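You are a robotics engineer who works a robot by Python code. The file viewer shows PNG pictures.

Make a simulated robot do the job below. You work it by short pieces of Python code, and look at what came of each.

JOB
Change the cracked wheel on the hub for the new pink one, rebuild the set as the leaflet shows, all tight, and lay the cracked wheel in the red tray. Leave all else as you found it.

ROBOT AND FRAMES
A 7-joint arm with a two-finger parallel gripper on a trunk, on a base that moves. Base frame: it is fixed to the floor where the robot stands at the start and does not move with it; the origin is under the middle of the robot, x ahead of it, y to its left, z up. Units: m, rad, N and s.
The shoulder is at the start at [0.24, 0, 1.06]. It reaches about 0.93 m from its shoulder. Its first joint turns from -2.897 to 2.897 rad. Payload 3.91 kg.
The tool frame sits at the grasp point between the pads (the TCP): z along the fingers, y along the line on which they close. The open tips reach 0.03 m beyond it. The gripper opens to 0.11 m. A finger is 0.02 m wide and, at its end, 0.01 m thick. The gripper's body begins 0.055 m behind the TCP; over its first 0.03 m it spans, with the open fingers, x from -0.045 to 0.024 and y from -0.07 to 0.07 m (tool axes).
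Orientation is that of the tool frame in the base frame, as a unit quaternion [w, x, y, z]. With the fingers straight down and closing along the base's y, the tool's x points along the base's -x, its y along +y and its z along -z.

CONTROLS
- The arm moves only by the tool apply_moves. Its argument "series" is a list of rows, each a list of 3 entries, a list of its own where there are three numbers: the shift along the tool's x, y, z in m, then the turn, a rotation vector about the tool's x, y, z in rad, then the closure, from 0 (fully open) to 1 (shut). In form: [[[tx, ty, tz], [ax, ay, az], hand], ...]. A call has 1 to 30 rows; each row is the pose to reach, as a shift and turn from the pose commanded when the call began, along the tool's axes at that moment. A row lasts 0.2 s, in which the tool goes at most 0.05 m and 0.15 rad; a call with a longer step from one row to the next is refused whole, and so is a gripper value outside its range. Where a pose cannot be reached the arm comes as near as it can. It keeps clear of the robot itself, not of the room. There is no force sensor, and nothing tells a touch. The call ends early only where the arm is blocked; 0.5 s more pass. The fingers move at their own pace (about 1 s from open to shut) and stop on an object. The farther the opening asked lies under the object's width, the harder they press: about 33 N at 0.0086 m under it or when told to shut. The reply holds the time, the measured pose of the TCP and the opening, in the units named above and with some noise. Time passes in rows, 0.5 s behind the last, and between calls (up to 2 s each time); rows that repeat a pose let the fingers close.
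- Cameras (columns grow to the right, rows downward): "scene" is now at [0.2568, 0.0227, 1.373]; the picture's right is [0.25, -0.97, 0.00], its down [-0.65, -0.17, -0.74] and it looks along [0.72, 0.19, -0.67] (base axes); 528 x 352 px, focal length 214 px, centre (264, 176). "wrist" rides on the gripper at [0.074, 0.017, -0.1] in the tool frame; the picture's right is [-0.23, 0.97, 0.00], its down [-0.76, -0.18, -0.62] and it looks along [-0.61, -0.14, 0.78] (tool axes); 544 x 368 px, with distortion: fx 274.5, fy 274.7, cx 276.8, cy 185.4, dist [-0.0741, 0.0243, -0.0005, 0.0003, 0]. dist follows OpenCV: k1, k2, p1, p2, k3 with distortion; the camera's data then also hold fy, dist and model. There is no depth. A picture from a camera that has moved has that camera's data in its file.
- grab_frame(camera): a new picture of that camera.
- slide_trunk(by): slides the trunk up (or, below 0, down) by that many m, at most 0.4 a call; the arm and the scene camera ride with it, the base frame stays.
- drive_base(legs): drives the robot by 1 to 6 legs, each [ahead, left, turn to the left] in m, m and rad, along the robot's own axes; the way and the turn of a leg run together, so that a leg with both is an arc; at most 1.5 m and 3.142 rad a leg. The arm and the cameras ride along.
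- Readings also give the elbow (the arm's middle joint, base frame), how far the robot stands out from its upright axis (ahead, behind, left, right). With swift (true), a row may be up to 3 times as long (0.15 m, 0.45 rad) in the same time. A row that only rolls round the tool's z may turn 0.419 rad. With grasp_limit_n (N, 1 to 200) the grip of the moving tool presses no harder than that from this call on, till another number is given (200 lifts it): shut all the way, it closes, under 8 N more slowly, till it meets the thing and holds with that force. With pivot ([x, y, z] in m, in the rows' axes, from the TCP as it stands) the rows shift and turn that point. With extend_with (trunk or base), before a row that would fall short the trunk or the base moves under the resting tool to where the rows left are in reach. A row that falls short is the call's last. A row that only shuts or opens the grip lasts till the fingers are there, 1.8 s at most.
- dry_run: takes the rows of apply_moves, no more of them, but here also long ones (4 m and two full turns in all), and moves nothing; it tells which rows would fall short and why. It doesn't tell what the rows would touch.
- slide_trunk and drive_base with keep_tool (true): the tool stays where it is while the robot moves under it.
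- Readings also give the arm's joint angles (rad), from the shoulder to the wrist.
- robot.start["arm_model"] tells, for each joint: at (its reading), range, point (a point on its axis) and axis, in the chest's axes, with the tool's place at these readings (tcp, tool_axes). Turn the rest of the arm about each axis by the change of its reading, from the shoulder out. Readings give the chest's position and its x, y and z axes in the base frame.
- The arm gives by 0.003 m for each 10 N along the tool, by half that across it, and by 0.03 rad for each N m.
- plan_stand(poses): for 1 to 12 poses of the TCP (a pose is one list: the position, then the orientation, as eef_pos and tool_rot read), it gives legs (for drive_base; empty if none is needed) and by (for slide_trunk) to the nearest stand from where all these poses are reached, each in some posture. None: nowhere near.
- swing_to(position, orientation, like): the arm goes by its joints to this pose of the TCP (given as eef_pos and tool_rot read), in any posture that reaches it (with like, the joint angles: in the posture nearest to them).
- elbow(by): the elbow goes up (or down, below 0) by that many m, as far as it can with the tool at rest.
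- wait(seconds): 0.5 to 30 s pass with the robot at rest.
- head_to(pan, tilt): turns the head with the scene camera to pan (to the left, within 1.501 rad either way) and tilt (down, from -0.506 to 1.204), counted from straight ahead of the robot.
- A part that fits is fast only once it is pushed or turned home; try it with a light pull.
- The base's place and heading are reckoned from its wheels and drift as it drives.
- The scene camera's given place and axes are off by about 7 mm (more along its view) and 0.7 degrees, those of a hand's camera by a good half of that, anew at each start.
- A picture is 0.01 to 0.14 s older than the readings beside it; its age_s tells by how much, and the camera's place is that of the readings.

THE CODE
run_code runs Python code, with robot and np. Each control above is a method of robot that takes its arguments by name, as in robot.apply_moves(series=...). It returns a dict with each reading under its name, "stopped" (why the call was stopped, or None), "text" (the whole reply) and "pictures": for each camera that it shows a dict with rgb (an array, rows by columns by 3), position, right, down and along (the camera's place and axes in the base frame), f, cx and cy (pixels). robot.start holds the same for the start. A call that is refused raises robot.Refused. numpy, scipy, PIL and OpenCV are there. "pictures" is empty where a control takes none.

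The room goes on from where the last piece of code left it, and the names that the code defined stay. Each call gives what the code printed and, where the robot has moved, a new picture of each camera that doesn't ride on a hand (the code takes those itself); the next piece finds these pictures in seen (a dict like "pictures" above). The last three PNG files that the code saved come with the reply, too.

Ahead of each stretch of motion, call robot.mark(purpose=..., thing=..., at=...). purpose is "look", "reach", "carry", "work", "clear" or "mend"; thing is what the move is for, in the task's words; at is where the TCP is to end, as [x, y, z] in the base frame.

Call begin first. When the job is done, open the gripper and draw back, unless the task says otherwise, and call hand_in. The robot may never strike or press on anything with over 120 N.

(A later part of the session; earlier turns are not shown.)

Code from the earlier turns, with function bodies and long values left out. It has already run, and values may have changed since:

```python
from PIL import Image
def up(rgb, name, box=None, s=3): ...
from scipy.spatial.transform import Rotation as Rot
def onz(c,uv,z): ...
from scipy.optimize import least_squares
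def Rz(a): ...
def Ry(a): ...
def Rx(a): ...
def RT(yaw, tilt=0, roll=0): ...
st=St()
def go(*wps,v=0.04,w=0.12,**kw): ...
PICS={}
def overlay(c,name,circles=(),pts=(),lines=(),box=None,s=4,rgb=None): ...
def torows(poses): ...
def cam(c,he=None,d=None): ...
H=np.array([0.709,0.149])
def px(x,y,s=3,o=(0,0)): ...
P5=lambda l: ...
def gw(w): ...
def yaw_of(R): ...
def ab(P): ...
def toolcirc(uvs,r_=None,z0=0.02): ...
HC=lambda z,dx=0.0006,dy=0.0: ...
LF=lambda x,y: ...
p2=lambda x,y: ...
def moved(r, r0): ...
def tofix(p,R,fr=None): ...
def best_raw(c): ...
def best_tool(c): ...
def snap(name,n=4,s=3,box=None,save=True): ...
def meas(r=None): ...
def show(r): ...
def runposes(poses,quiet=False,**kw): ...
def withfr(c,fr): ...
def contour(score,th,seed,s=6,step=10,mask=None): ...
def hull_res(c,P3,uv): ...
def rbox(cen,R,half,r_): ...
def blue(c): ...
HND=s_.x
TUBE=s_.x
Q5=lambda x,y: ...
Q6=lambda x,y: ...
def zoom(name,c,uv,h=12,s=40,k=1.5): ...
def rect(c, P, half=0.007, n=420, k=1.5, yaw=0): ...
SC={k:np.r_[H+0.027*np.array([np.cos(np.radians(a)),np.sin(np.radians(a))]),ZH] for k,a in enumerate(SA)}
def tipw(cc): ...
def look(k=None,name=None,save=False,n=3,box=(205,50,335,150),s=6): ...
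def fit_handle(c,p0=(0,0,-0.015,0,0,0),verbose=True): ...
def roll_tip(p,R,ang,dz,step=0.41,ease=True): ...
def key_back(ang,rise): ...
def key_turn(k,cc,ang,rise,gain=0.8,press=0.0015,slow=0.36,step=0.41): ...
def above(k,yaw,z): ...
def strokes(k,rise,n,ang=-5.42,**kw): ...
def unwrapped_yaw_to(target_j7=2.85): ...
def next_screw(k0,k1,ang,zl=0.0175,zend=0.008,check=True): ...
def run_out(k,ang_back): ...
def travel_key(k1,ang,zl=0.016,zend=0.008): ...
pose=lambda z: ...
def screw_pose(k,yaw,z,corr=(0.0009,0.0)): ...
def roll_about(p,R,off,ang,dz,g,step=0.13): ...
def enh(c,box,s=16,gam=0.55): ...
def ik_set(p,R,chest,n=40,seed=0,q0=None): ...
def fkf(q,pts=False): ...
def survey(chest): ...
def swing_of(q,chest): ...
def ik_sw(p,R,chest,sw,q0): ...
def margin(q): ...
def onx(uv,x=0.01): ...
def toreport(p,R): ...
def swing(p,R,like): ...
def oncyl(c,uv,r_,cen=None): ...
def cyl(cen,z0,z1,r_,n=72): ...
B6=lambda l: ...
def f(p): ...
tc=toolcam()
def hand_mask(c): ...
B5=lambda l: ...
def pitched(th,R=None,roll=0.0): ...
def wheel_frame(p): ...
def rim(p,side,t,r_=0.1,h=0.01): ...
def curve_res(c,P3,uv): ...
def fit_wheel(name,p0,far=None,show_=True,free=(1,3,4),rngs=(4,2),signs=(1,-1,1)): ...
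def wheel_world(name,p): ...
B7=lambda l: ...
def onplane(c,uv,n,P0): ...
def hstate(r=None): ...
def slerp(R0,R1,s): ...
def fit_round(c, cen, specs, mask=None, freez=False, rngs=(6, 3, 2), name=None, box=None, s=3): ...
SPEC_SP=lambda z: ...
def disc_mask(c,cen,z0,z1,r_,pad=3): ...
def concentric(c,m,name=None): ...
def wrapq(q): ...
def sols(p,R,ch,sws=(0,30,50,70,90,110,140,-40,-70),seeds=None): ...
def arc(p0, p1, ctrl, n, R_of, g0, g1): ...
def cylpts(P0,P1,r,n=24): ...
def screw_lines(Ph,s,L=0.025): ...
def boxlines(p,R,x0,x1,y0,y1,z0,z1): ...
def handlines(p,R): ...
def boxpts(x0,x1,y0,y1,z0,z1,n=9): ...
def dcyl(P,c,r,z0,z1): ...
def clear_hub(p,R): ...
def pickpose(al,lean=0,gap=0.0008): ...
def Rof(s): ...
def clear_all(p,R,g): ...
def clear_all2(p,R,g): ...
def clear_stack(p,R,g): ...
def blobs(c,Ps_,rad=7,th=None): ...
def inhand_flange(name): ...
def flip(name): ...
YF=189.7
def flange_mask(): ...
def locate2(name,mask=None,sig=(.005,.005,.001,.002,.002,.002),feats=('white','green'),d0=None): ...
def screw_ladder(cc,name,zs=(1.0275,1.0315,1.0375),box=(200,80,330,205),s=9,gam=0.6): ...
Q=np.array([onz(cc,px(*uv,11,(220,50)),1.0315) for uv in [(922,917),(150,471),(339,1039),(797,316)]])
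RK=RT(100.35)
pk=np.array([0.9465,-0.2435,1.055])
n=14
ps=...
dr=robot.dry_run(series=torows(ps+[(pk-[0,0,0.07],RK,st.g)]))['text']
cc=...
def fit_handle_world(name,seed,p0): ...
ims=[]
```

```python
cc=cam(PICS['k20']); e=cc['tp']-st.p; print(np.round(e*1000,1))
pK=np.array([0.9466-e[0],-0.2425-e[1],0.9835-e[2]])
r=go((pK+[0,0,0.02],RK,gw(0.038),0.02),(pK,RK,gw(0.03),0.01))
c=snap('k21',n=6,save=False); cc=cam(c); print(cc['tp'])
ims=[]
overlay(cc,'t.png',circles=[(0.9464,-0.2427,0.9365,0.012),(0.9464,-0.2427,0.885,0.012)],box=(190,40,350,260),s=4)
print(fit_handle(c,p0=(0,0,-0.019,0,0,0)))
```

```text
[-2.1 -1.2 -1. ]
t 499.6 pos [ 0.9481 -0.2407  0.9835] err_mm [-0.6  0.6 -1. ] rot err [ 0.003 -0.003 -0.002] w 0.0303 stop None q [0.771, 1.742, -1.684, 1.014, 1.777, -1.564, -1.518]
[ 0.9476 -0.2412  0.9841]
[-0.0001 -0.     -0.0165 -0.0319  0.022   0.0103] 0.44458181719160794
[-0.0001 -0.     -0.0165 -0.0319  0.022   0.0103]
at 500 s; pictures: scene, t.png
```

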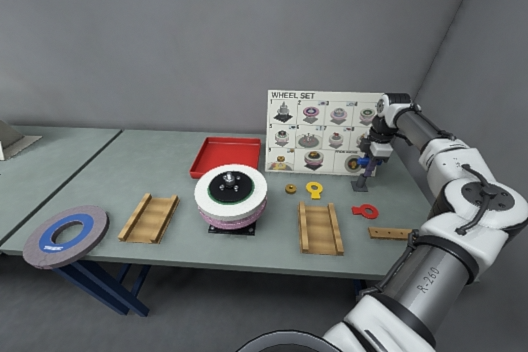

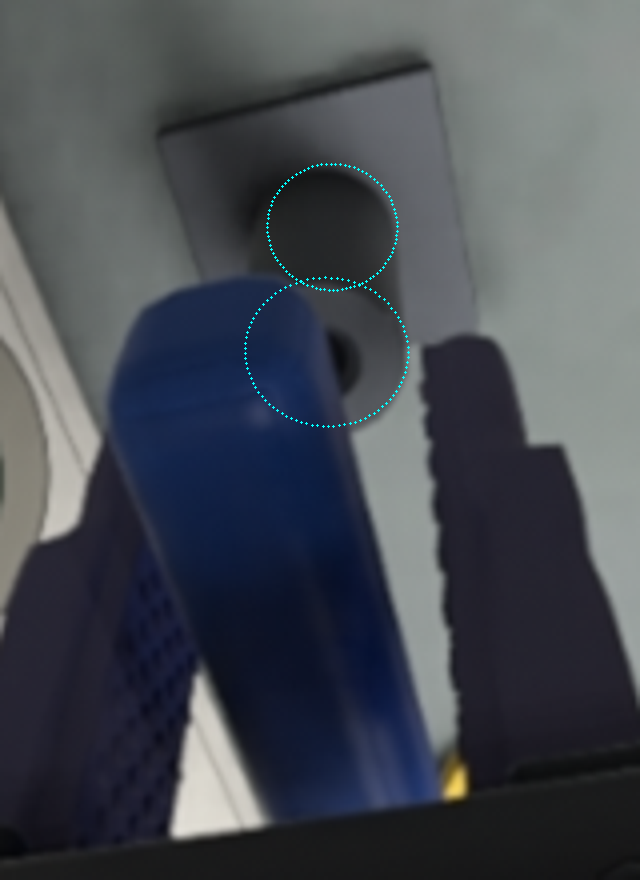

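```python
pK=st.p+[-0.0008,-0.0008,-0.0005]
r=runposes([(pK,RK,gw(0.022)),(pK,RK,1.0)])
KEYCMD2=(pK.copy(),RK.copy()); KEYTP=cam(snap('k22',n=3,save=False))['tp']; print(KEYTP)
robot.mark(purpose='carry',thing='T-handle key',at=[SC[0][0],SC[0][1],1.13])
r=go((pK+[0,0,0.012],RK,1.0,0.012),(pK+[0,0,0.075],RK,1.0,0.021))
c=snap('k23',n=10,save=False); t=dict(tc); t['rgb']=c['rgb']
overlay(t,'t.png',pts=[np.array([0,0,0.095])],lines=cylpts(np.array([0,0,0.03]),np.array([0,0,0.095]),0.0027),box=(245,85,295,150),s=16)
hf=fit_handle(c,p0=(0,0,-0.019,0,0,0))
```

```text
t 500.2 pos [ 0.9473 -0.2436  0.9834] err_mm [-0.6 -1.5 -0.6] rot err [ 0.003 -0.003 -0.002] w 0.0172 stop None q [0.775, 1.74, -1.682, 1.018, 1.775, -1.562, -1.52]
[ 0.9474 -0.2429  0.9839]
t 501.5 pos [ 0.9475 -0.241   1.0579] err_mm [-0.4  1.1 -1.1] rot err [ 0.002 -0.001 -0.002] w 0.0172 stop None q [0.74, 1.843, -1.655, 0.93, 1.841, -1.665, -1.559]
[-0.0006 -0.0003 -0.0199 -0.0935  0.0232  0.0487] 0.5364946423067786
at 501 s; pictures: scene, t.png
```

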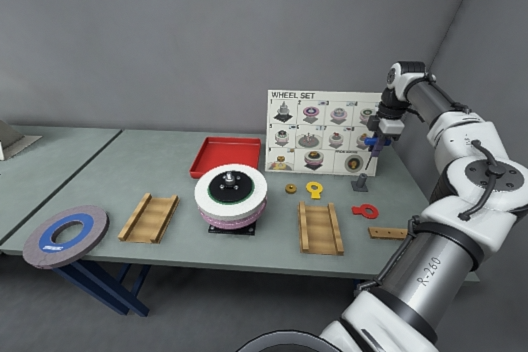

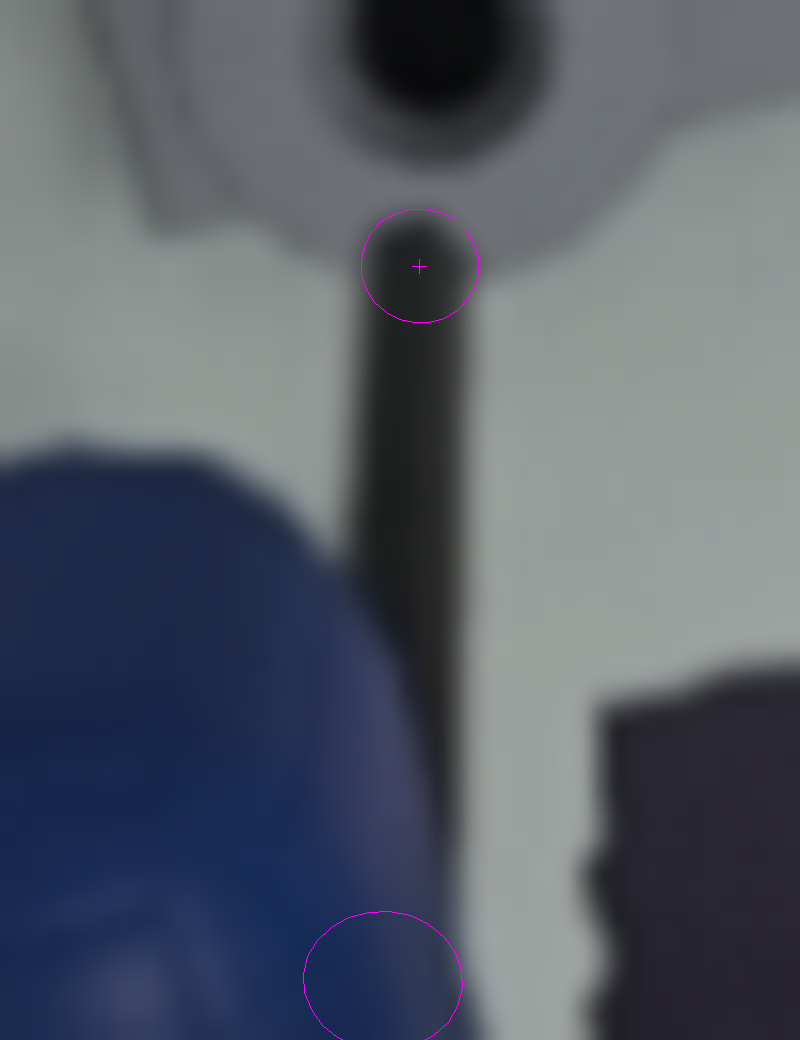

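```python
ims=[]
for k,T_ in (('k4',np.array([-0.0004,-0.0005,0.0958])),('k23',np.array([0.0003,-0.0001,0.0962]))):
    t=dict(tc); t['rgb']=PICS[k]['rgb']
    overlay(t,'t.png',pts=[T_],lines=cylpts(T_*[1,1,0]+[0,0,0.03],T_,0.0024)[1:],box=(260,90,282,120),s=30); ims.append(np.array(Image.open('t.png')))
Image.fromarray(np.hstack(ims)).save('t.png')
lf=PICS['leaf']; print(type(lf),lf['rgb'].shape if isinstance(lf,dict) else None)
up(lf['rgb'],'t2.png',s=3)
```

```text
<class 'dict'> (368, 544, 3)
at 501 s; pictures: t.png, t2.png
```

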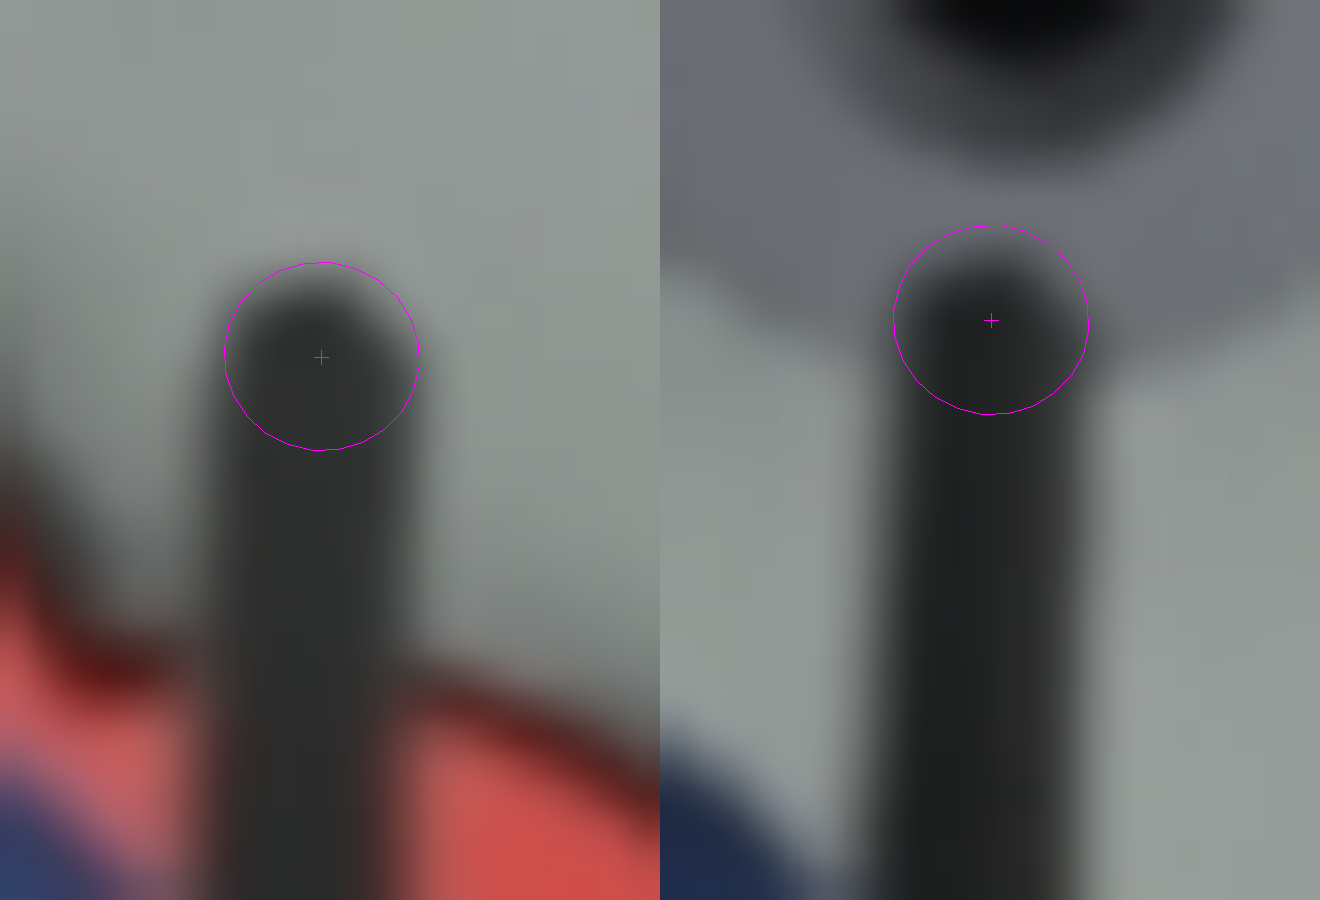

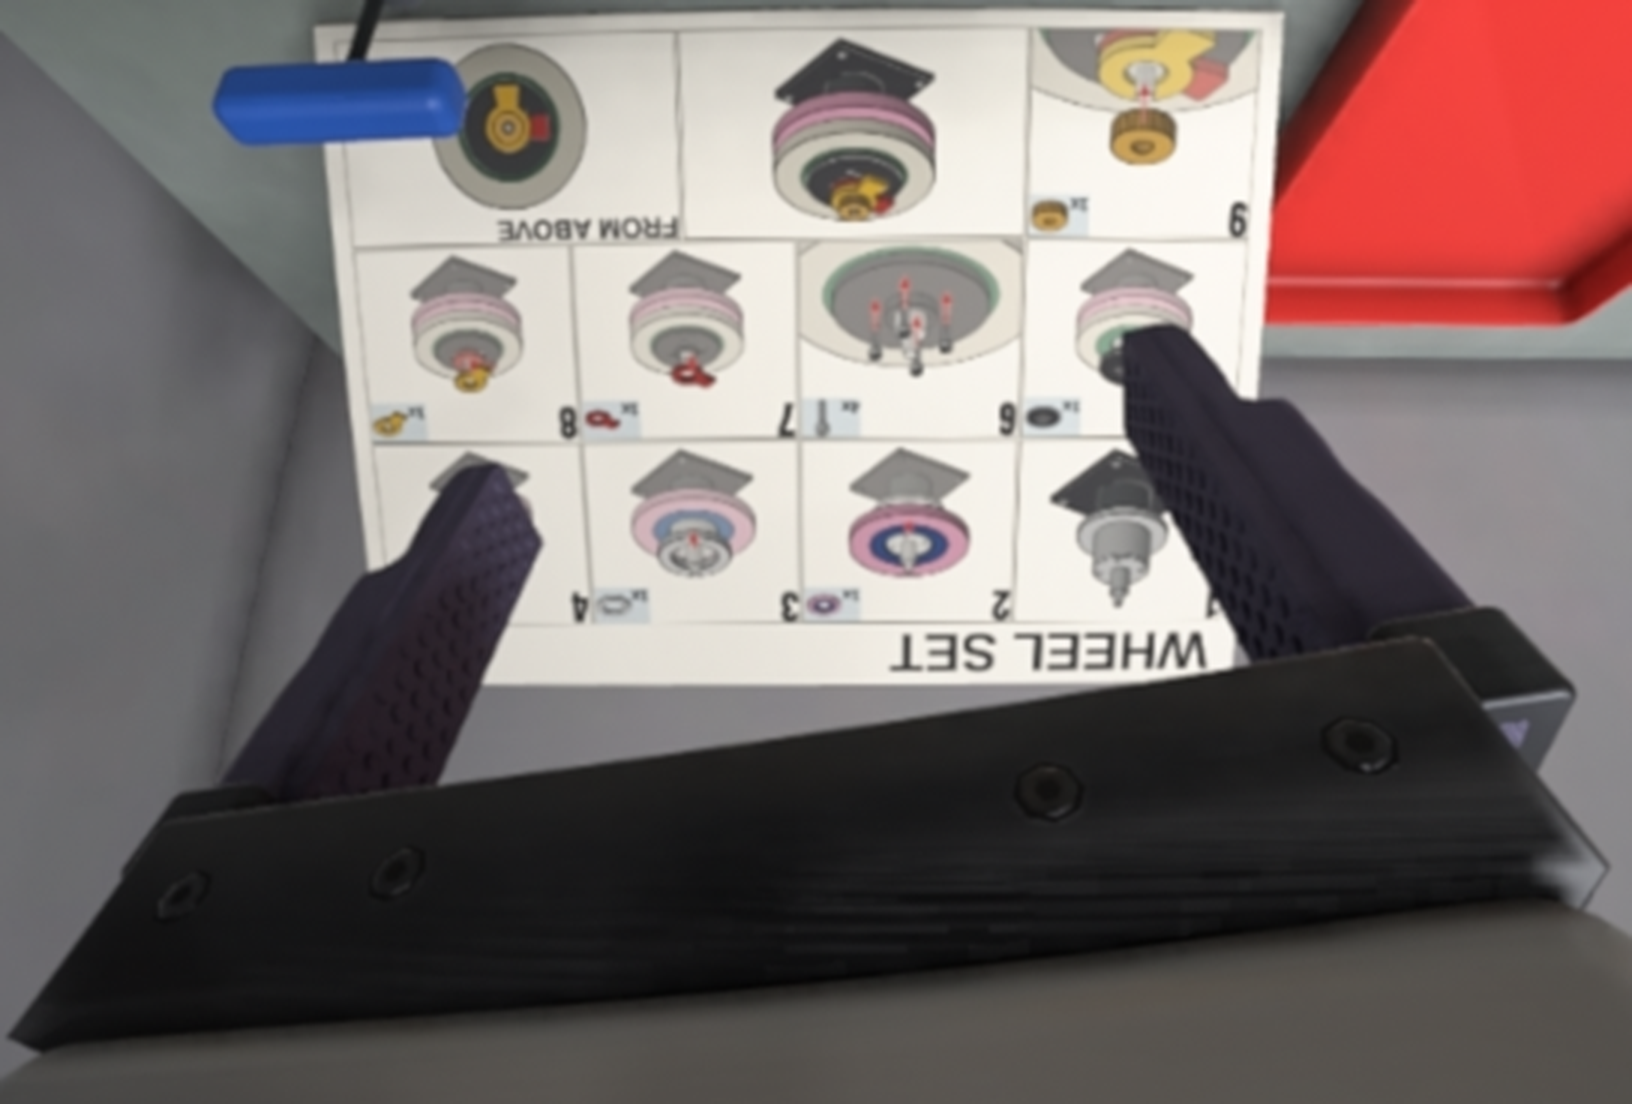

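```python
TIP=np.array([0.0,-0.0002,0.0962]); ZB=1.1208
SC0={k:v.copy() for k,v in SC.items()}
for k in SC: SC[k]=SC0[k]+np.array([0.00017,0.0003,0])
Y0=238.0
R1=RT(Y0); p1=np.r_[(SC[0]-R1@TIP)[:2],ZB+0.004+0.009]
n=20
ps=arc(st.p,p1,[st.p+[-0.04,0.03,0.10],p1+[0.03,-0.12,0.05],p1+[0,0,0.035]],n,lambda s:RT(100.35+(Y0-100.35)*np.clip((s*n-2)/(n-3),0,1)),1.0,1.0)
print([np.round(ab(p+R@TIP),3).tolist() for p,R,g in ps])
dr=robot.dry_run(series=torows(ps))['text']; print(dr)
if 'every row' in dr:
    r=runposes(ps); cc=look(0,'k24',True,n=6); print(r['chest position'],r['text'].split('joints allow')[1][:60])
```

```text
[[0.154, -0.417, 0.983], [0.144, -0.402, 0.999], [0.133, -0.384, 1.012], [0.121, -0.365, 1.022], [0.11, -0.345, 1.031], [0.099, -0.325, 1.039], [0.088, -0.304, 1.046], [0.077, -0.283, 1.051], [0.067, -0.261, 1.056], [0.057, -0.239, 1.06], [0.047, -0.217, 1.063], [0.037, -0.195, 1.066], [0.028, -0.172, 1.068], [0.019, -0.149, 1.069], [0.01, -0.126, 1.069], [0.002, -0.103, 1.068], [-0.005, -0.08, 1.066], [-0.011, -0.057, 1.062], [-0.017, -0.034, 1.055], [-0.019, -0.019, 1.038]]
every row is in reach
t 505.9 pos [0.6957 0.1281 1.1355] err_mm [-0.5  0.2  1.7] rot err [ 0.005  0.003 -0.005] w 0.0172 stop None q [0.539, 1.878, -1.222, 1.876, 1.983, -1.787, -2.714]
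  screw 0 tip off [-0.99  0.16] rise 14.42 -cmd [-1.64 -0.41  1.42] tilt [6.8 5.9] yaw lag -0.13 j7 -2.714 w 0.0172
[0.211, -0.0718, 1.1258]  a turn about the tool's z of: [5.76, -0.349]
trunk travel l
at 506 s; pictures: scene, k24.png
```

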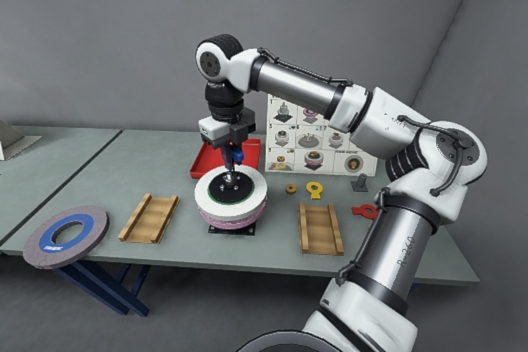

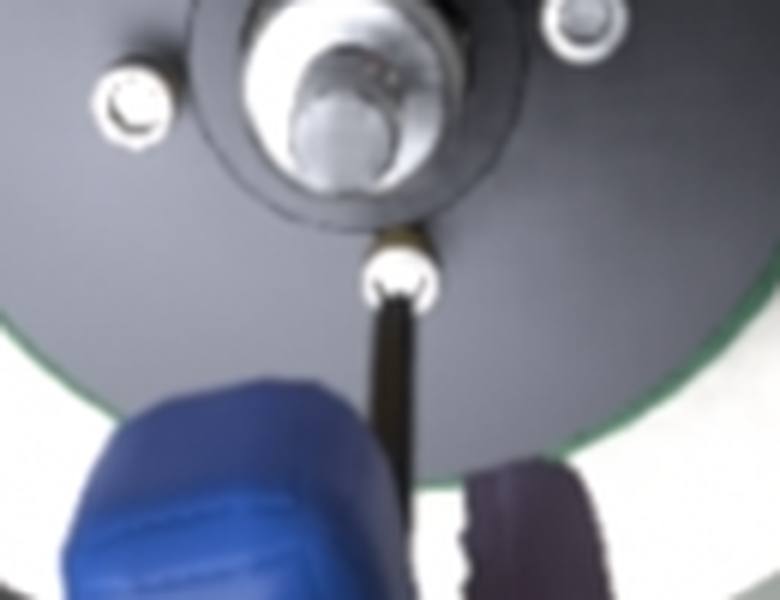

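```python
robot.mark(purpose='work',thing='flange screw 1 of 4 (near right)',at=[SC[0][0],SC[0][1],ZB])
t_true=tipw(cc); 
Rtrue=Rot.from_rotvec([0.004,0,-0.003]).as_matrix()@st.R
tip_cmd_new=np.r_[t_true[:2],0]
st.R=Rtrue; st.p=np.r_[(t_true-Rtrue@TIP)[:2],cc['tp'][2]-0.0005]
R1=RT(Y0)
r=go((np.r_[(SC[0]-R1@TIP)[:2],ZB+0.004+0.0045],R1,1.0,0.004)); cc=look(0,'k25',True,n=6)
```

```text
t 506.8 pos [0.6971 0.1279 1.1285] err_mm [ 0.9 -0.  -0.8] rot err [ 0.     0.    -0.002] w 0.0172 stop None q [0.539, 1.887, -1.241, 1.878, 1.981, -1.773, -2.716]
  screw 0 tip off [ 0.49 -0.02] rise 8.58 -cmd [-0.15  0.12  0.08] tilt [ 6.7 -1.5] yaw lag -0.16 j7 -2.716 w 0.0172
at 507 s; pictures: scene, k25.png
```

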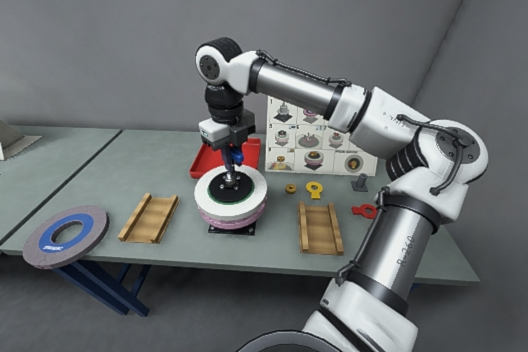

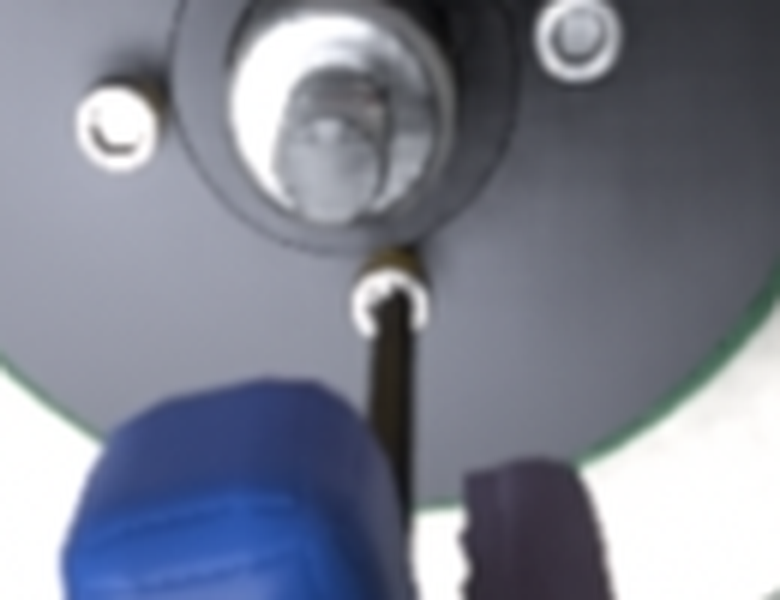

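```python
r=key_turn(0,cc,1.1,0.004,slow=1.1,press=0.0015); show(r); cc=look(0,'k26',True,n=6)
```

```text
t 509.6 pos [0.6971 0.1272 1.1249] err_mm [ 1.5 -0.6  0.9] rot err [ 0.     0.002 -0.002] w 0.0172 stop None q [0.571, 1.967, -1.306, 1.89, 2.033, -1.679, -1.655]
  screw 0 tip off [ 0.21 -0.12] rise 3.55 -cmd [ 0.66 -0.06  0.35] tilt [-0.6 -0.8] yaw lag -0.05 j7 -1.655 w 0.0172
at 510 s; pictures: scene, k26.png
```

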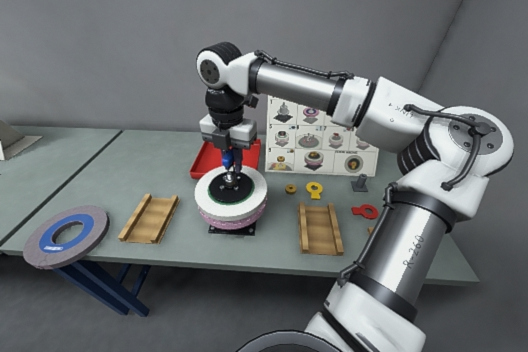

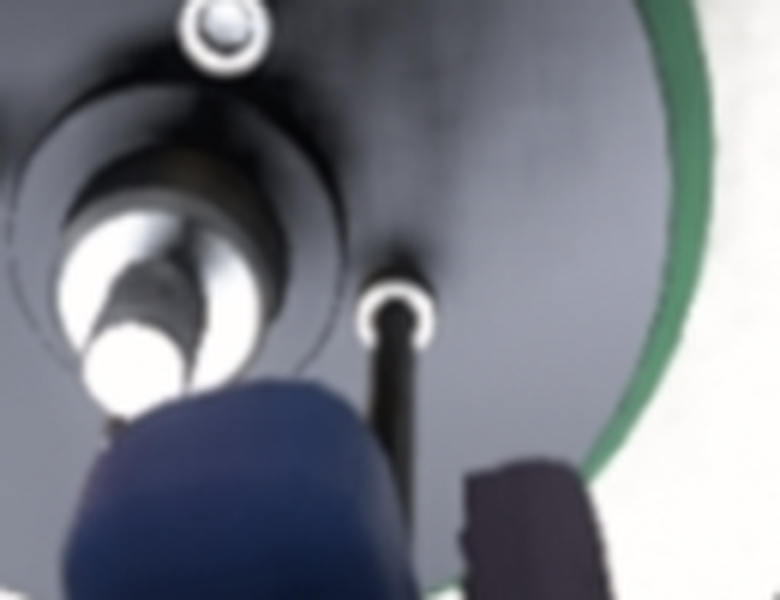

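```python
ps=[(st.p+[0,0,-0.0005],st.R@Rz(0.1),1.0)]; p,R,_=ps[-1]
r=runposes(ps+roll_tip(p,R,4.25,-0.0007)); cc=look(0,'k27',True,n=6)
```

```text
t 512.7 pos [0.6968 0.1292 1.123 ] err_mm [0.9 1.1 0.2] rot err [-0.     0.003 -0.005] w 0.0172 stop None q [0.576, 1.991, -1.325, 1.888, 2.053, -1.656, 2.686]
  screw 0 tip off [-0.35  0.09] rise 2.7 -cmd [-0.31 -0.07  0.7 ] tilt [3.4 1.5] yaw lag -0.27 j7 2.686 w 0.0172
at 513 s; pictures: scene, k27.png
```

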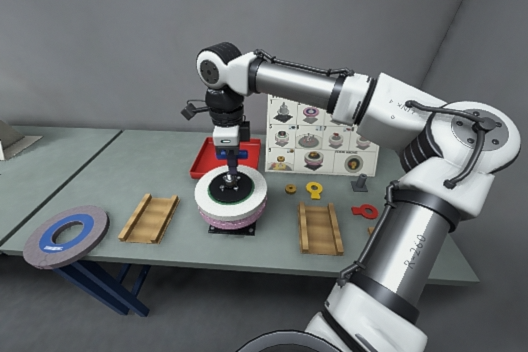

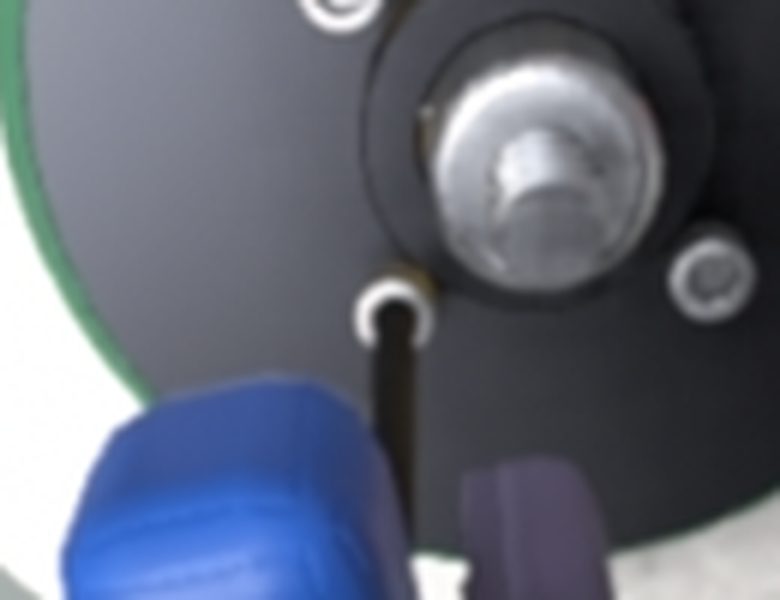

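```python
TURN={0:4.35}
rise=0.0028
rise,ok=strokes(0,rise,2,ang=5.42); print(rise,ok)
```

```text
screw 0 tip off [ 0.23 -0.18] rise 10.09 -cmd [-0.43  0.04 -0.21] tilt [10.8 -2.5] yaw lag 0.01 j7 -2.665 w 0.0172
  screw 0 tip off [-0.2   0.17] rise 2.05 -cmd [ 0.24 -0.03  0.91] tilt [1.2 0.4] yaw lag -0.22 j7 2.691 w 0.0172
  screw 0 tip off [ 0.06 -0.26] rise 9.71 -cmd [-0.23 -0.18  0.2 ] tilt [ 8.8 -2.6] yaw lag -0.03 j7 -2.66 w 0.0172
  screw 0 tip off [-0.45  0.14] rise 1.06 -cmd [-0.38 -0.22  0.71] tilt [ 5.6 -0.1] yaw lag -0.04 j7 2.691 w 0.0172
0.0011163728743047452 True
at 529 s; pictures: scene, b.png
```

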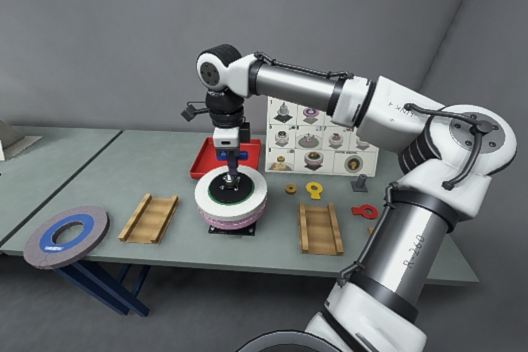

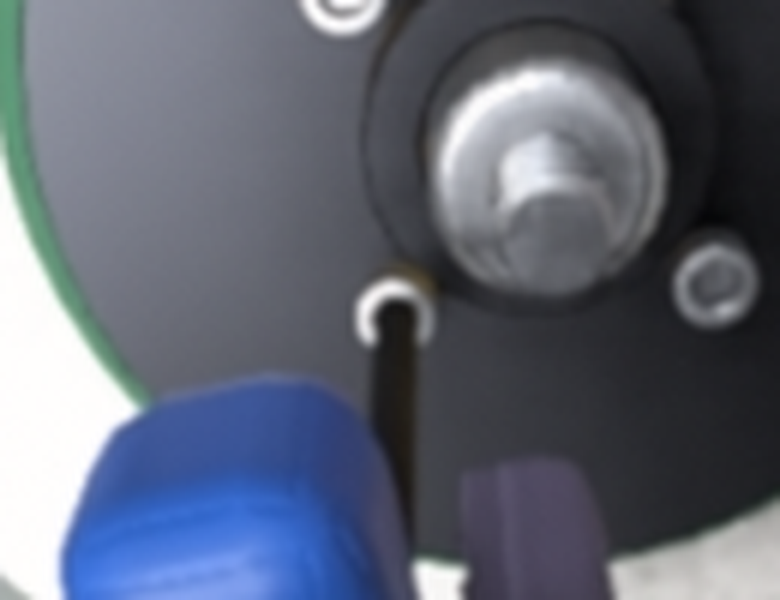

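```python
rise,ok=strokes(0,rise,1,ang=5.42); print(rise,ok)
for k in ('k8','k9','k10','k11'):
    c=PICS[k]; cc_=cam(c); print(k,round(cc_['tp'][2],4),round(c['cmd'][0][2],4),c['w'],round(yaw_of(cc_['tR']),1),round(yaw_of(c['cmd'][1]),1))
```

```text
screw 0 tip off [1.12 0.46] rise 8.17 -cmd [ 0.61  0.19 -0.44] tilt [11.6 -1. ] yaw lag 0.12 j7 -2.66 w 0.0172
  screw 0 tip off [-0.15  0.11] rise 0.42 -cmd [ 0.38 -0.04  0.97] tilt [10.1  1.5] yaw lag -0.39 j7 2.705 w 0.0172
0.0003528582342757499 True
k8 1.1229 1.1193 0.0172 92.3 92.0
k9 1.1205 1.1193 0.0172 152.3 152.2
k10 1.1213 1.1203 0.0172 55.8 55.7
k11 1.1232 1.1245 0.0179 55.3 55.7
at 538 s; pictures: scene, b.png
```

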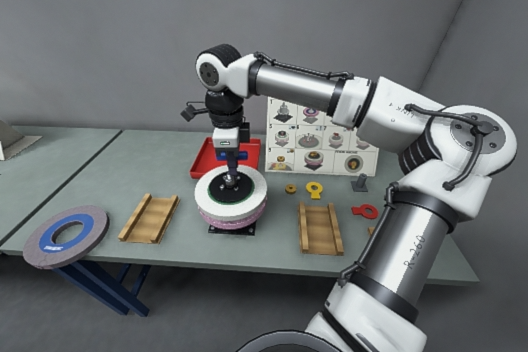

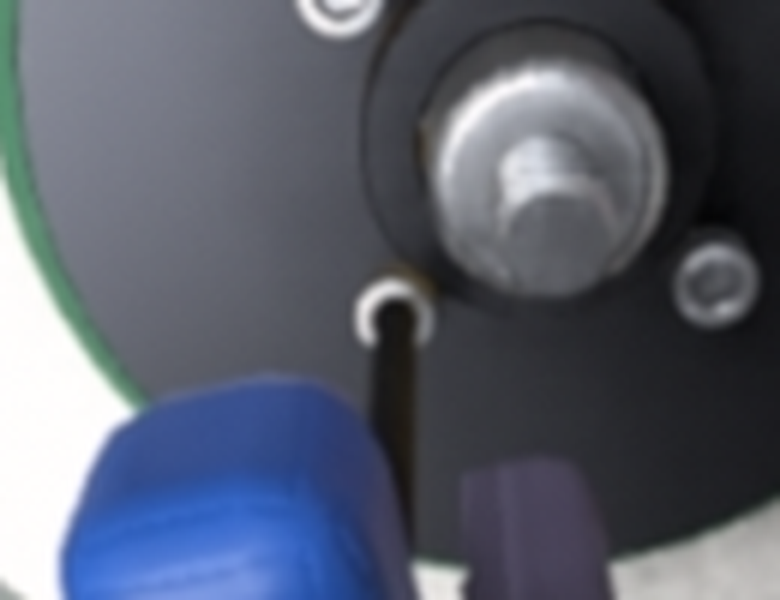

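```python
def lag(r=None):
    p,R=meas(r); return (yaw_of(R)-yaw_of(st.R)+180)%360-180
def creep(maxang,step=0.3,rows=2,wlim=0.0174,laglim=0.7,dzs=True):
    tot=0
    while tot<maxang-1e-6:
        a=min(step,maxang-tot)
        r=runposes(roll_tip(st.p,st.R,a,-a/2/np.pi*0.001*dzs,step=a/rows+1e-9,ease=False),quiet=True); tot+=a
        w=r['gripper_width']; l=lag(); print('  +%.2f w %.4f lag %.2f j7 %.3f z %.1f'%(tot,w,l,r['joint angles'][6],1000*(meas()[0][2]-ZB)))
        if w>wlim or l>laglim: return tot,True
    return tot,False
key_back(-5.42,rise); cc=look(0)
key_turn(0,cc,1.2,rise,step=0.3); print(st.last['gripper_width'],lag())
tot,hit=creep(4.2,step=0.35)
cc=look(0,'b',True)
```

```text
screw 0 tip off [-0.3  -0.29] rise 7.32 -cmd [ 0.34 -0.08 -0.53] tilt [ 9.  -2.2] yaw lag -0.03 j7 -2.655 w 0.0172
0.0172 -0.3836994390444204
  +0.35 w 0.0172 lag -0.10 j7 -1.169 z 0.0
  +0.70 w 0.0172 lag 0.01 j7 -0.813 z -0.1
  +1.05 w 0.0172 lag -0.12 j7 -0.461 z -0.1
  +1.40 w 0.0172 lag -0.07 j7 -0.110 z -0.1
  +1.75 w 0.0172 lag -0.26 j7 0.246 z -0.1
  +2.10 w 0.0172 lag -0.03 j7 0.576 z -0.2
  +2.45 w 0.0172 lag -0.33 j7 0.935 z -0.3
  +2.80 w 0.0172 lag 0.01 j7 1.290 z -0.3
  +3.15 w 0.0172 lag 0.10 j7 1.634 z -0.3
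  +3.50 w 0.0172 lag 0.02 j7 1.988 z -0.3
  +3.85 w 0.0172 lag 0.45 j7 2.323 z -0.9
  +4.20 w 0.0172 lag 0.68 j7 2.649 z -0.9
  screw 0 tip off [-0.2   0.11] rise -0.18 -cmd [ 0.58 -0.12  1.13] tilt [ 5.  -0.1] yaw lag 0.69 j7 2.649 w 0.0172
at 554 s; pictures: scene, b.png
```

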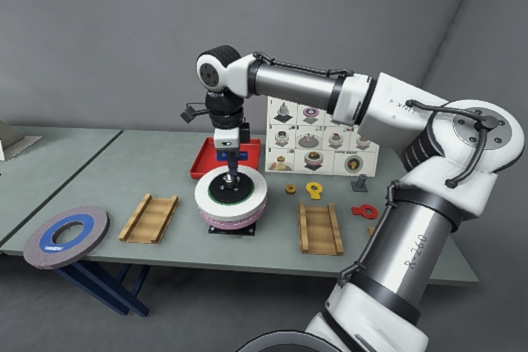

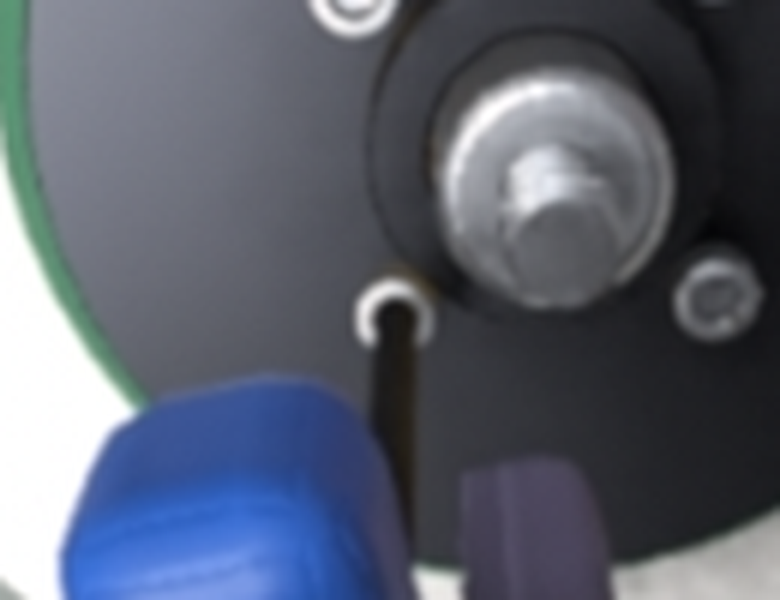

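```python
tot,hit=creep(0.3,step=0.1,rows=1,wlim=0.0176,laglim=1.6,dzs=False)
cc=look(0,'b',True)
```

```text
+0.10 w 0.0172 lag 0.13 j7 2.773 z -0.9
  +0.20 w 0.0172 lag 0.58 j7 2.861 z -0.9
  +0.30 w 0.0172 lag 0.30 j7 2.958 z -0.9
  screw 0 tip off [-0.32  0.3 ] rise -0.29 -cmd [ 0.32 -0.01  1.02] tilt [6.5 0.7] yaw lag 0.36 j7 2.958 w 0.0172
at 555 s; pictures: scene, b.png
```

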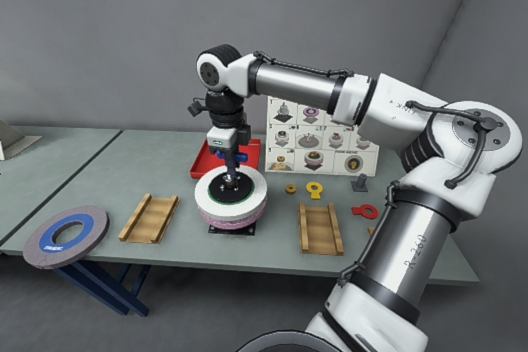

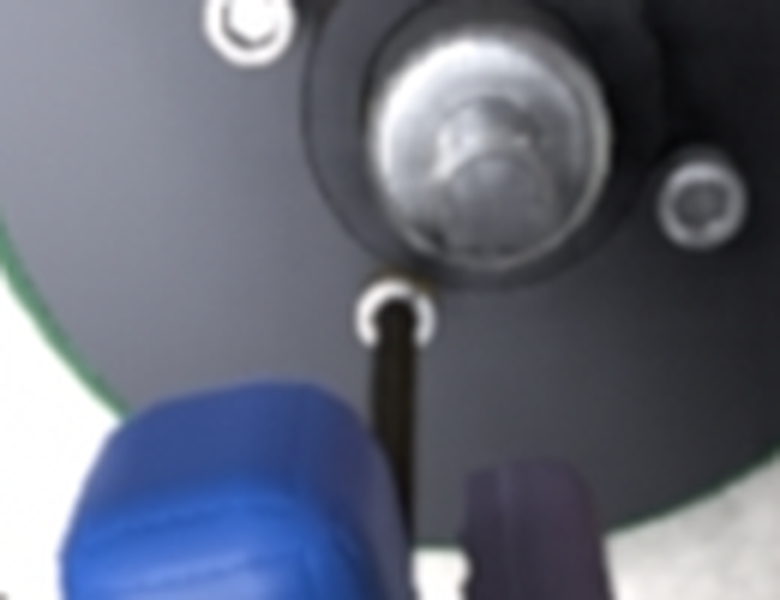

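```python
def travel2(k1,yaw_end,rise,side=1,zl=0.016):
    # lift out of the socket, go round the post, wind the wrist back to yaw_end
    ang=-((np.radians(yaw_end-yaw_of(st.R)))%(2*np.pi))
    t0=st.p+st.R@TIP; R0=st.R@Rz(-0.05); ps=[(st.p+[0,0,0.0015],R0,1.0),(np.r_[st.p[:2],ZB+0.006],R0,1.0),(np.r_[st.p[:2],ZB+zl-0.002],R0@Rz(-0.1),1.0)]
    a0=np.arctan2(*(t0[:2]-H)[::-1]); a1=np.arctan2(*(SC[k1][:2]-H)[::-1]); da=(a1-a0+np.pi)%(2*np.pi)-np.pi
    if abs(da)>2.5: da=side*abs(da) if np.sign(da)==side else da+side*2*np.pi
    n=6 if abs(da)>2.5 else 4; done=-0.15
    off0=t0[:2]-min((SC[k][:2] for k in SC),key=lambda s:np.linalg.norm(s-t0[:2]))
    for i in range(1,n+1):
        u=i/n; u=0.5*u+0.5*(3*u*u-2*u**3); a=a0+da*u; done-=0.145; R1=st.R@Rz(done)
        xy=H+(0.027+0.003*np.sin(np.pi*u))*np.array([np.cos(a),np.sin(a)]) if i<n else SC[k1][:2]+0.5*off0
        ps.append((np.r_[xy-(R1@TIP)[:2],ZB+(zl if i<n else rise+0.009)],R1,1.0))
    p,R,_=ps[-1]; ps+=roll_tip(p,R,ang-done,-0.0015)
    return runposes(ps,quiet=True)
robot.mark(purpose='work',thing='flange screw 2 of 4 (far left)',at=[SC[1][0],SC[1][1],ZB])
r=travel2(1,235.0,0.0037,side=1); show(r); cc=look(1,'b',True,n=6)
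```

```text
t 560.1 pos [0.7274 0.1732 1.1297] err_mm [ 1.2  0.7 -2.3] rot err [-0.001 -0.003  0.005] w 0.0172 stop None q [0.368, 1.827, -1.246, 1.71, 1.878, -1.847, -2.681]
  screw 1 tip off [0.26 0.28] rise 10.08 -cmd [ 0.55  0.6  -1.12] tilt [ 3.6 -4.5] yaw lag 0.28 j7 -2.681 w 0.0172
at 560 s; pictures: scene, b.png
```

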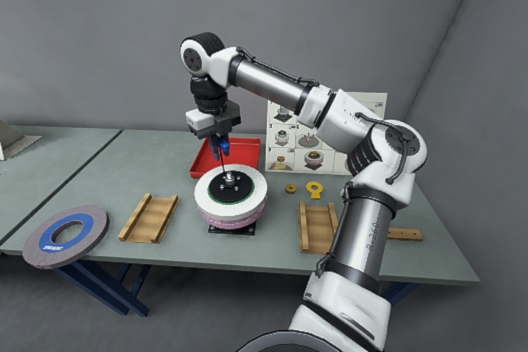

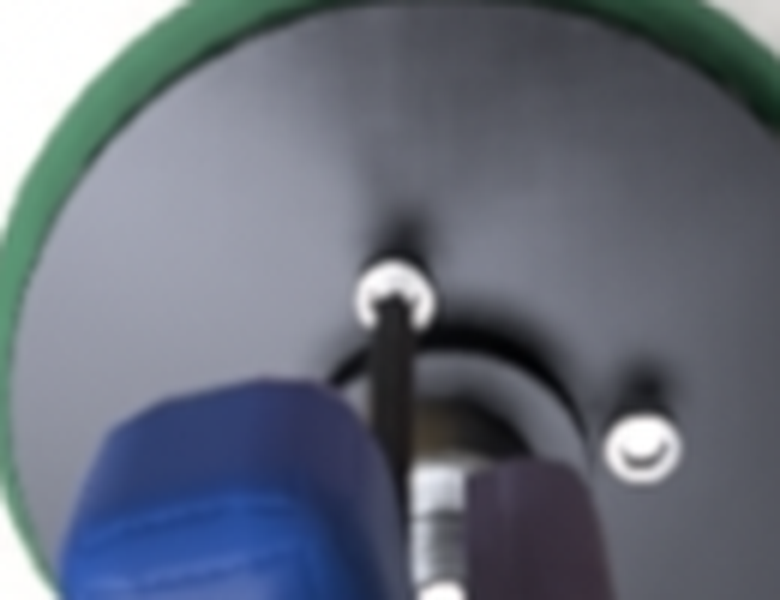

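```python
def first_stroke(k,cc,rise=0.0037):
    key_turn(k,cc,5.38,rise,slow=1.1,press=0.0017); cc=look(k,'b',True); return cc['tp'][2]-ZB
rise=first_stroke(1,cc); print(rise)
if 0.0024<rise<0.0034:
    rise,ok=strokes(1,rise,3,ang=5.42); print(rise,ok)
```

```text
screw 1 tip off [-0.13  0.58] rise 3.04 -cmd [0.11 0.3  1.2 ] tilt [6.2 4. ] yaw lag -0.25 j7 2.656 w 0.0172
0.003043616512369951
  screw 1 tip off [0.01 0.34] rise 10.52 -cmd [ 0.44  0.57 -0.03] tilt [ 4.2 -1.4] yaw lag 0.18 j7 -2.721 w 0.0172
  screw 1 tip off [-0.15  0.53] rise 2.24 -cmd [-0.07  0.85  0.86] tilt [7.9 0.6] yaw lag -0.12 j7 2.649 w 0.0172
  screw 1 tip off [ 0.72 -0.67] rise 8.95 -cmd [ 0.96  0.11 -0.77] tilt [ 6.3 -4.2] yaw lag 0.13 j7 -2.724 w 0.0172
  screw 1 tip off [-0.26  0.52] rise 1.44 -cmd [0.61 0.09 0.87] tilt [5.8 2.8] yaw lag -0.22 j7 2.649 w 0.0172
  screw 1 tip off [-0.32  0.29] rise 7.93 -cmd [ 0.7   0.56 -0.99] tilt [ 4.2 -4.5] yaw lag 0.08 j7 -2.723 w 0.0172
  screw 1 tip off [-0.28  0.53] rise 0.55 -cmd [0.18 0.35 0.79] tilt [7.4 2.6] yaw lag -0.21 j7 2.646 w 0.0172
0.000564684005297623 True
at 591 s; pictures: scene, b.png
```

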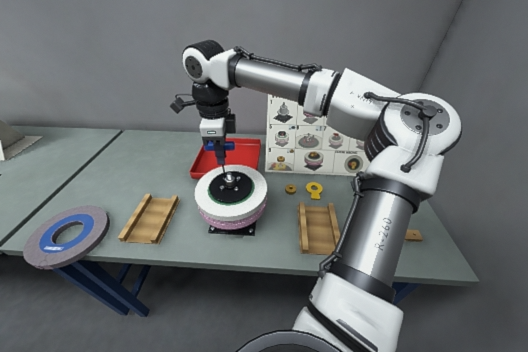

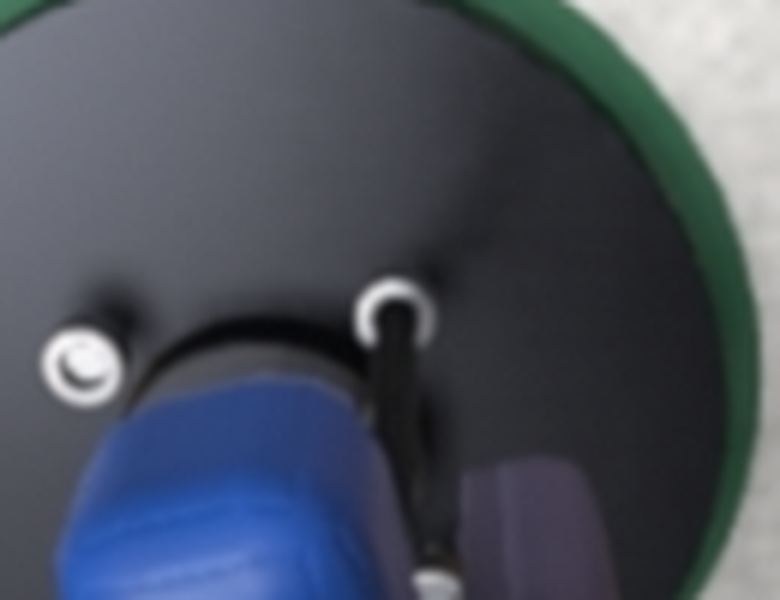

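```python
key_back(-5.42,rise); cc=look(1)
key_turn(1,cc,4.1,rise); print(st.last['gripper_width'],lag())
tot,hit=creep(1.55,step=0.26,rows=2,laglim=0.6)
cc=look(1,'b',True)
```

```text
screw 1 tip off [-0.66  0.27] rise 7.2 -cmd [ 0.13  0.35 -0.87] tilt [ 3.9 -0.1] yaw lag 0.13 j7 -2.712 w 0.0172
0.0172 0.026931507792880893
  +0.26 w 0.0172 lag 0.12 j7 1.590 z -0.5
  +0.52 w 0.0172 lag 0.12 j7 1.855 z -0.5
  +0.78 w 0.0172 lag 0.37 j7 2.105 z -0.5
  +1.04 w 0.0172 lag 0.23 j7 2.368 z -0.5
  +1.30 w 0.0172 lag 0.50 j7 2.611 z -0.6
  +1.55 w 0.0172 lag 0.56 j7 2.852 z -0.6
  screw 1 tip off [-0.32  0.44] rise -0.02 -cmd [-0.16  0.4   1.12] tilt [4.9 3.5] yaw lag 0.66 j7 2.852 w 0.0172
at 603 s; pictures: scene, b.png
```

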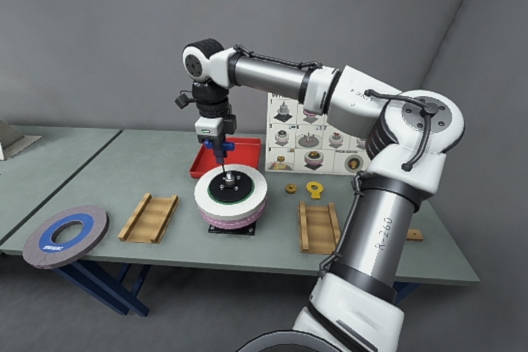

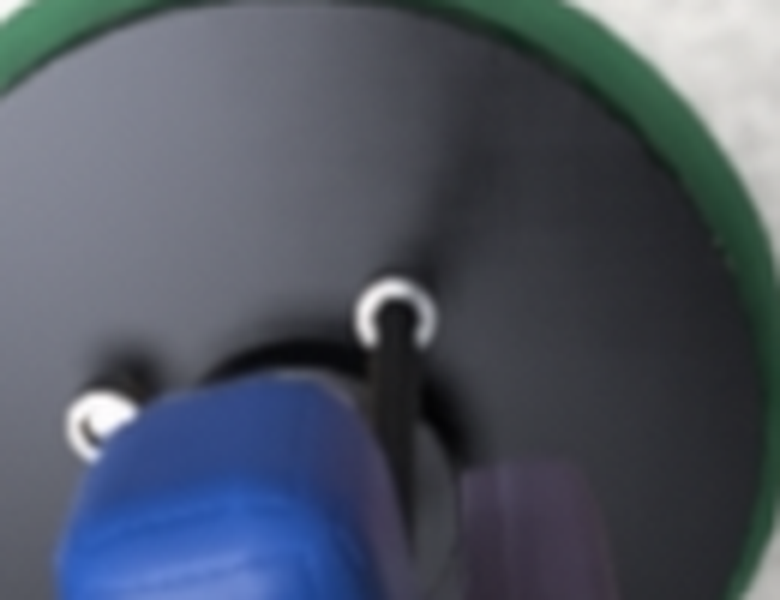

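```python
robot.mark(purpose='work',thing='flange screw 3 of 4 (near left)',at=[SC[2][0],SC[2][1],ZB])
r=travel2(2,238.0,0.0037); cc=look(2,'b',True,n=6)
off=np.linalg.norm((tipw(cc)-SC[2])[:2])
if off<0.0012:
    rise=first_stroke(2,cc); print(rise)
    if 0.0024<rise<0.0034:
        rise,ok=strokes(2,rise,3,ang=5.42); print(rise,ok)
```

```text
screw 2 tip off [ 0.46 -0.24] rise 9.71 -cmd [ 0.44  0.21 -1.49] tilt [ 3.5 -3.2] yaw lag 0.25 j7 -2.653 w 0.0172
  screw 2 tip off [-0.43  0.36] rise 2.93 -cmd [0.11 0.14 1.09] tilt [1.6 1.7] yaw lag -0.26 j7 2.686 w 0.0172
0.0029326451862528025
  screw 2 tip off [ 0.39 -0.13] rise 9.91 -cmd [ 0.88 -0.09 -0.53] tilt [ 2.  -0.9] yaw lag -0.19 j7 -2.681 w 0.0172
  screw 2 tip off [-0.51  0.29] rise 2.04 -cmd [-0.12  0.02  0.77] tilt [6.2 1.2] yaw lag -0.02 j7 2.686 w 0.0172
  screw 2 tip off [ 0.02 -0.25] rise 8.84 -cmd [ 0.47 -0.1  -0.74] tilt [ 5.8 -3.2] yaw lag 0.21 j7 -2.686 w 0.0172
  screw 2 tip off [-0.49  0.36] rise 1.2 -cmd [-0.04  0.25  0.79] tilt [ 5.9 -2.6] yaw lag -0.1 j7 2.686 w 0.0172
  screw 2 tip off [-0.25 -0.08] rise 8.21 -cmd [ 0.38 -0.39 -0.51] tilt [ 4.1 -0.4] yaw lag 0.27 j7 -2.686 w 0.0172
  screw 2 tip off [-0.46  0.43] rise 0.38 -cmd [-0.2   0.15  0.82] tilt [ 5.9 -1.5] yaw lag -0.27 j7 2.69 w 0.0172
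0.00038118253457668607 True
at 638 s; pictures: scene, b.png
```

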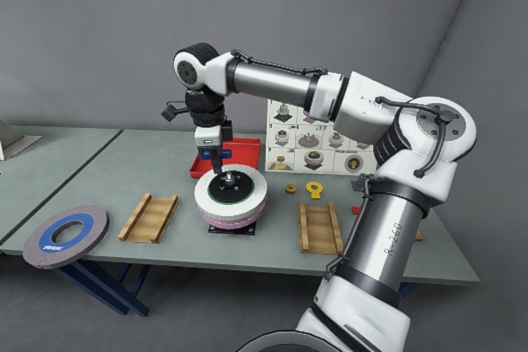

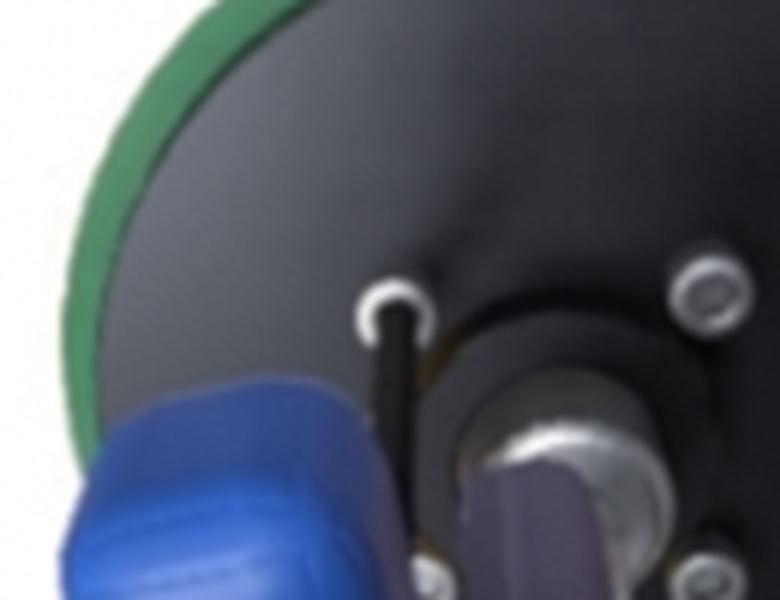

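```python
key_back(-5.42,rise); cc=look(2)
key_turn(2,cc,4.4,rise); print(st.last['gripper_width'],lag())
tot,hit=creep(1.1,step=0.55,rows=3,laglim=0.55)
cc=look(2,'b',True)
robot.mark(purpose='work',thing='flange screw 4 of 4 (far right)',at=[SC[3][0],SC[3][1],ZB])
r=travel2(3,234.0,0.0037,side=1); cc=look(3,'b',True,n=6)
```

```text
screw 2 tip off [0.18 0.05] rise 6.76 -cmd [ 0.3  -0.02 -1.12] tilt [ 7.3 -3.6] yaw lag 0.26 j7 -2.69 w 0.0172
0.0172 -0.23827553763564424
  +0.55 w 0.0172 lag 0.25 j7 2.213 z -1.6
  +1.10 w 0.0172 lag 0.20 j7 2.758 z -1.7
  screw 2 tip off [-0.42  0.38] rise -0.24 -cmd [ 0.05 -0.14  1.06] tilt [5.1 1.5] yaw lag 0.28 j7 2.758 w 0.0172
  screw 3 tip off [ 0.76 -0.77] rise 10.34 -cmd [ 0.92 -0.59 -0.86] tilt [ 3.3 -3.8] yaw lag 0.09 j7 -2.719 w 0.0172
at 653 s; pictures: scene, b.png
```

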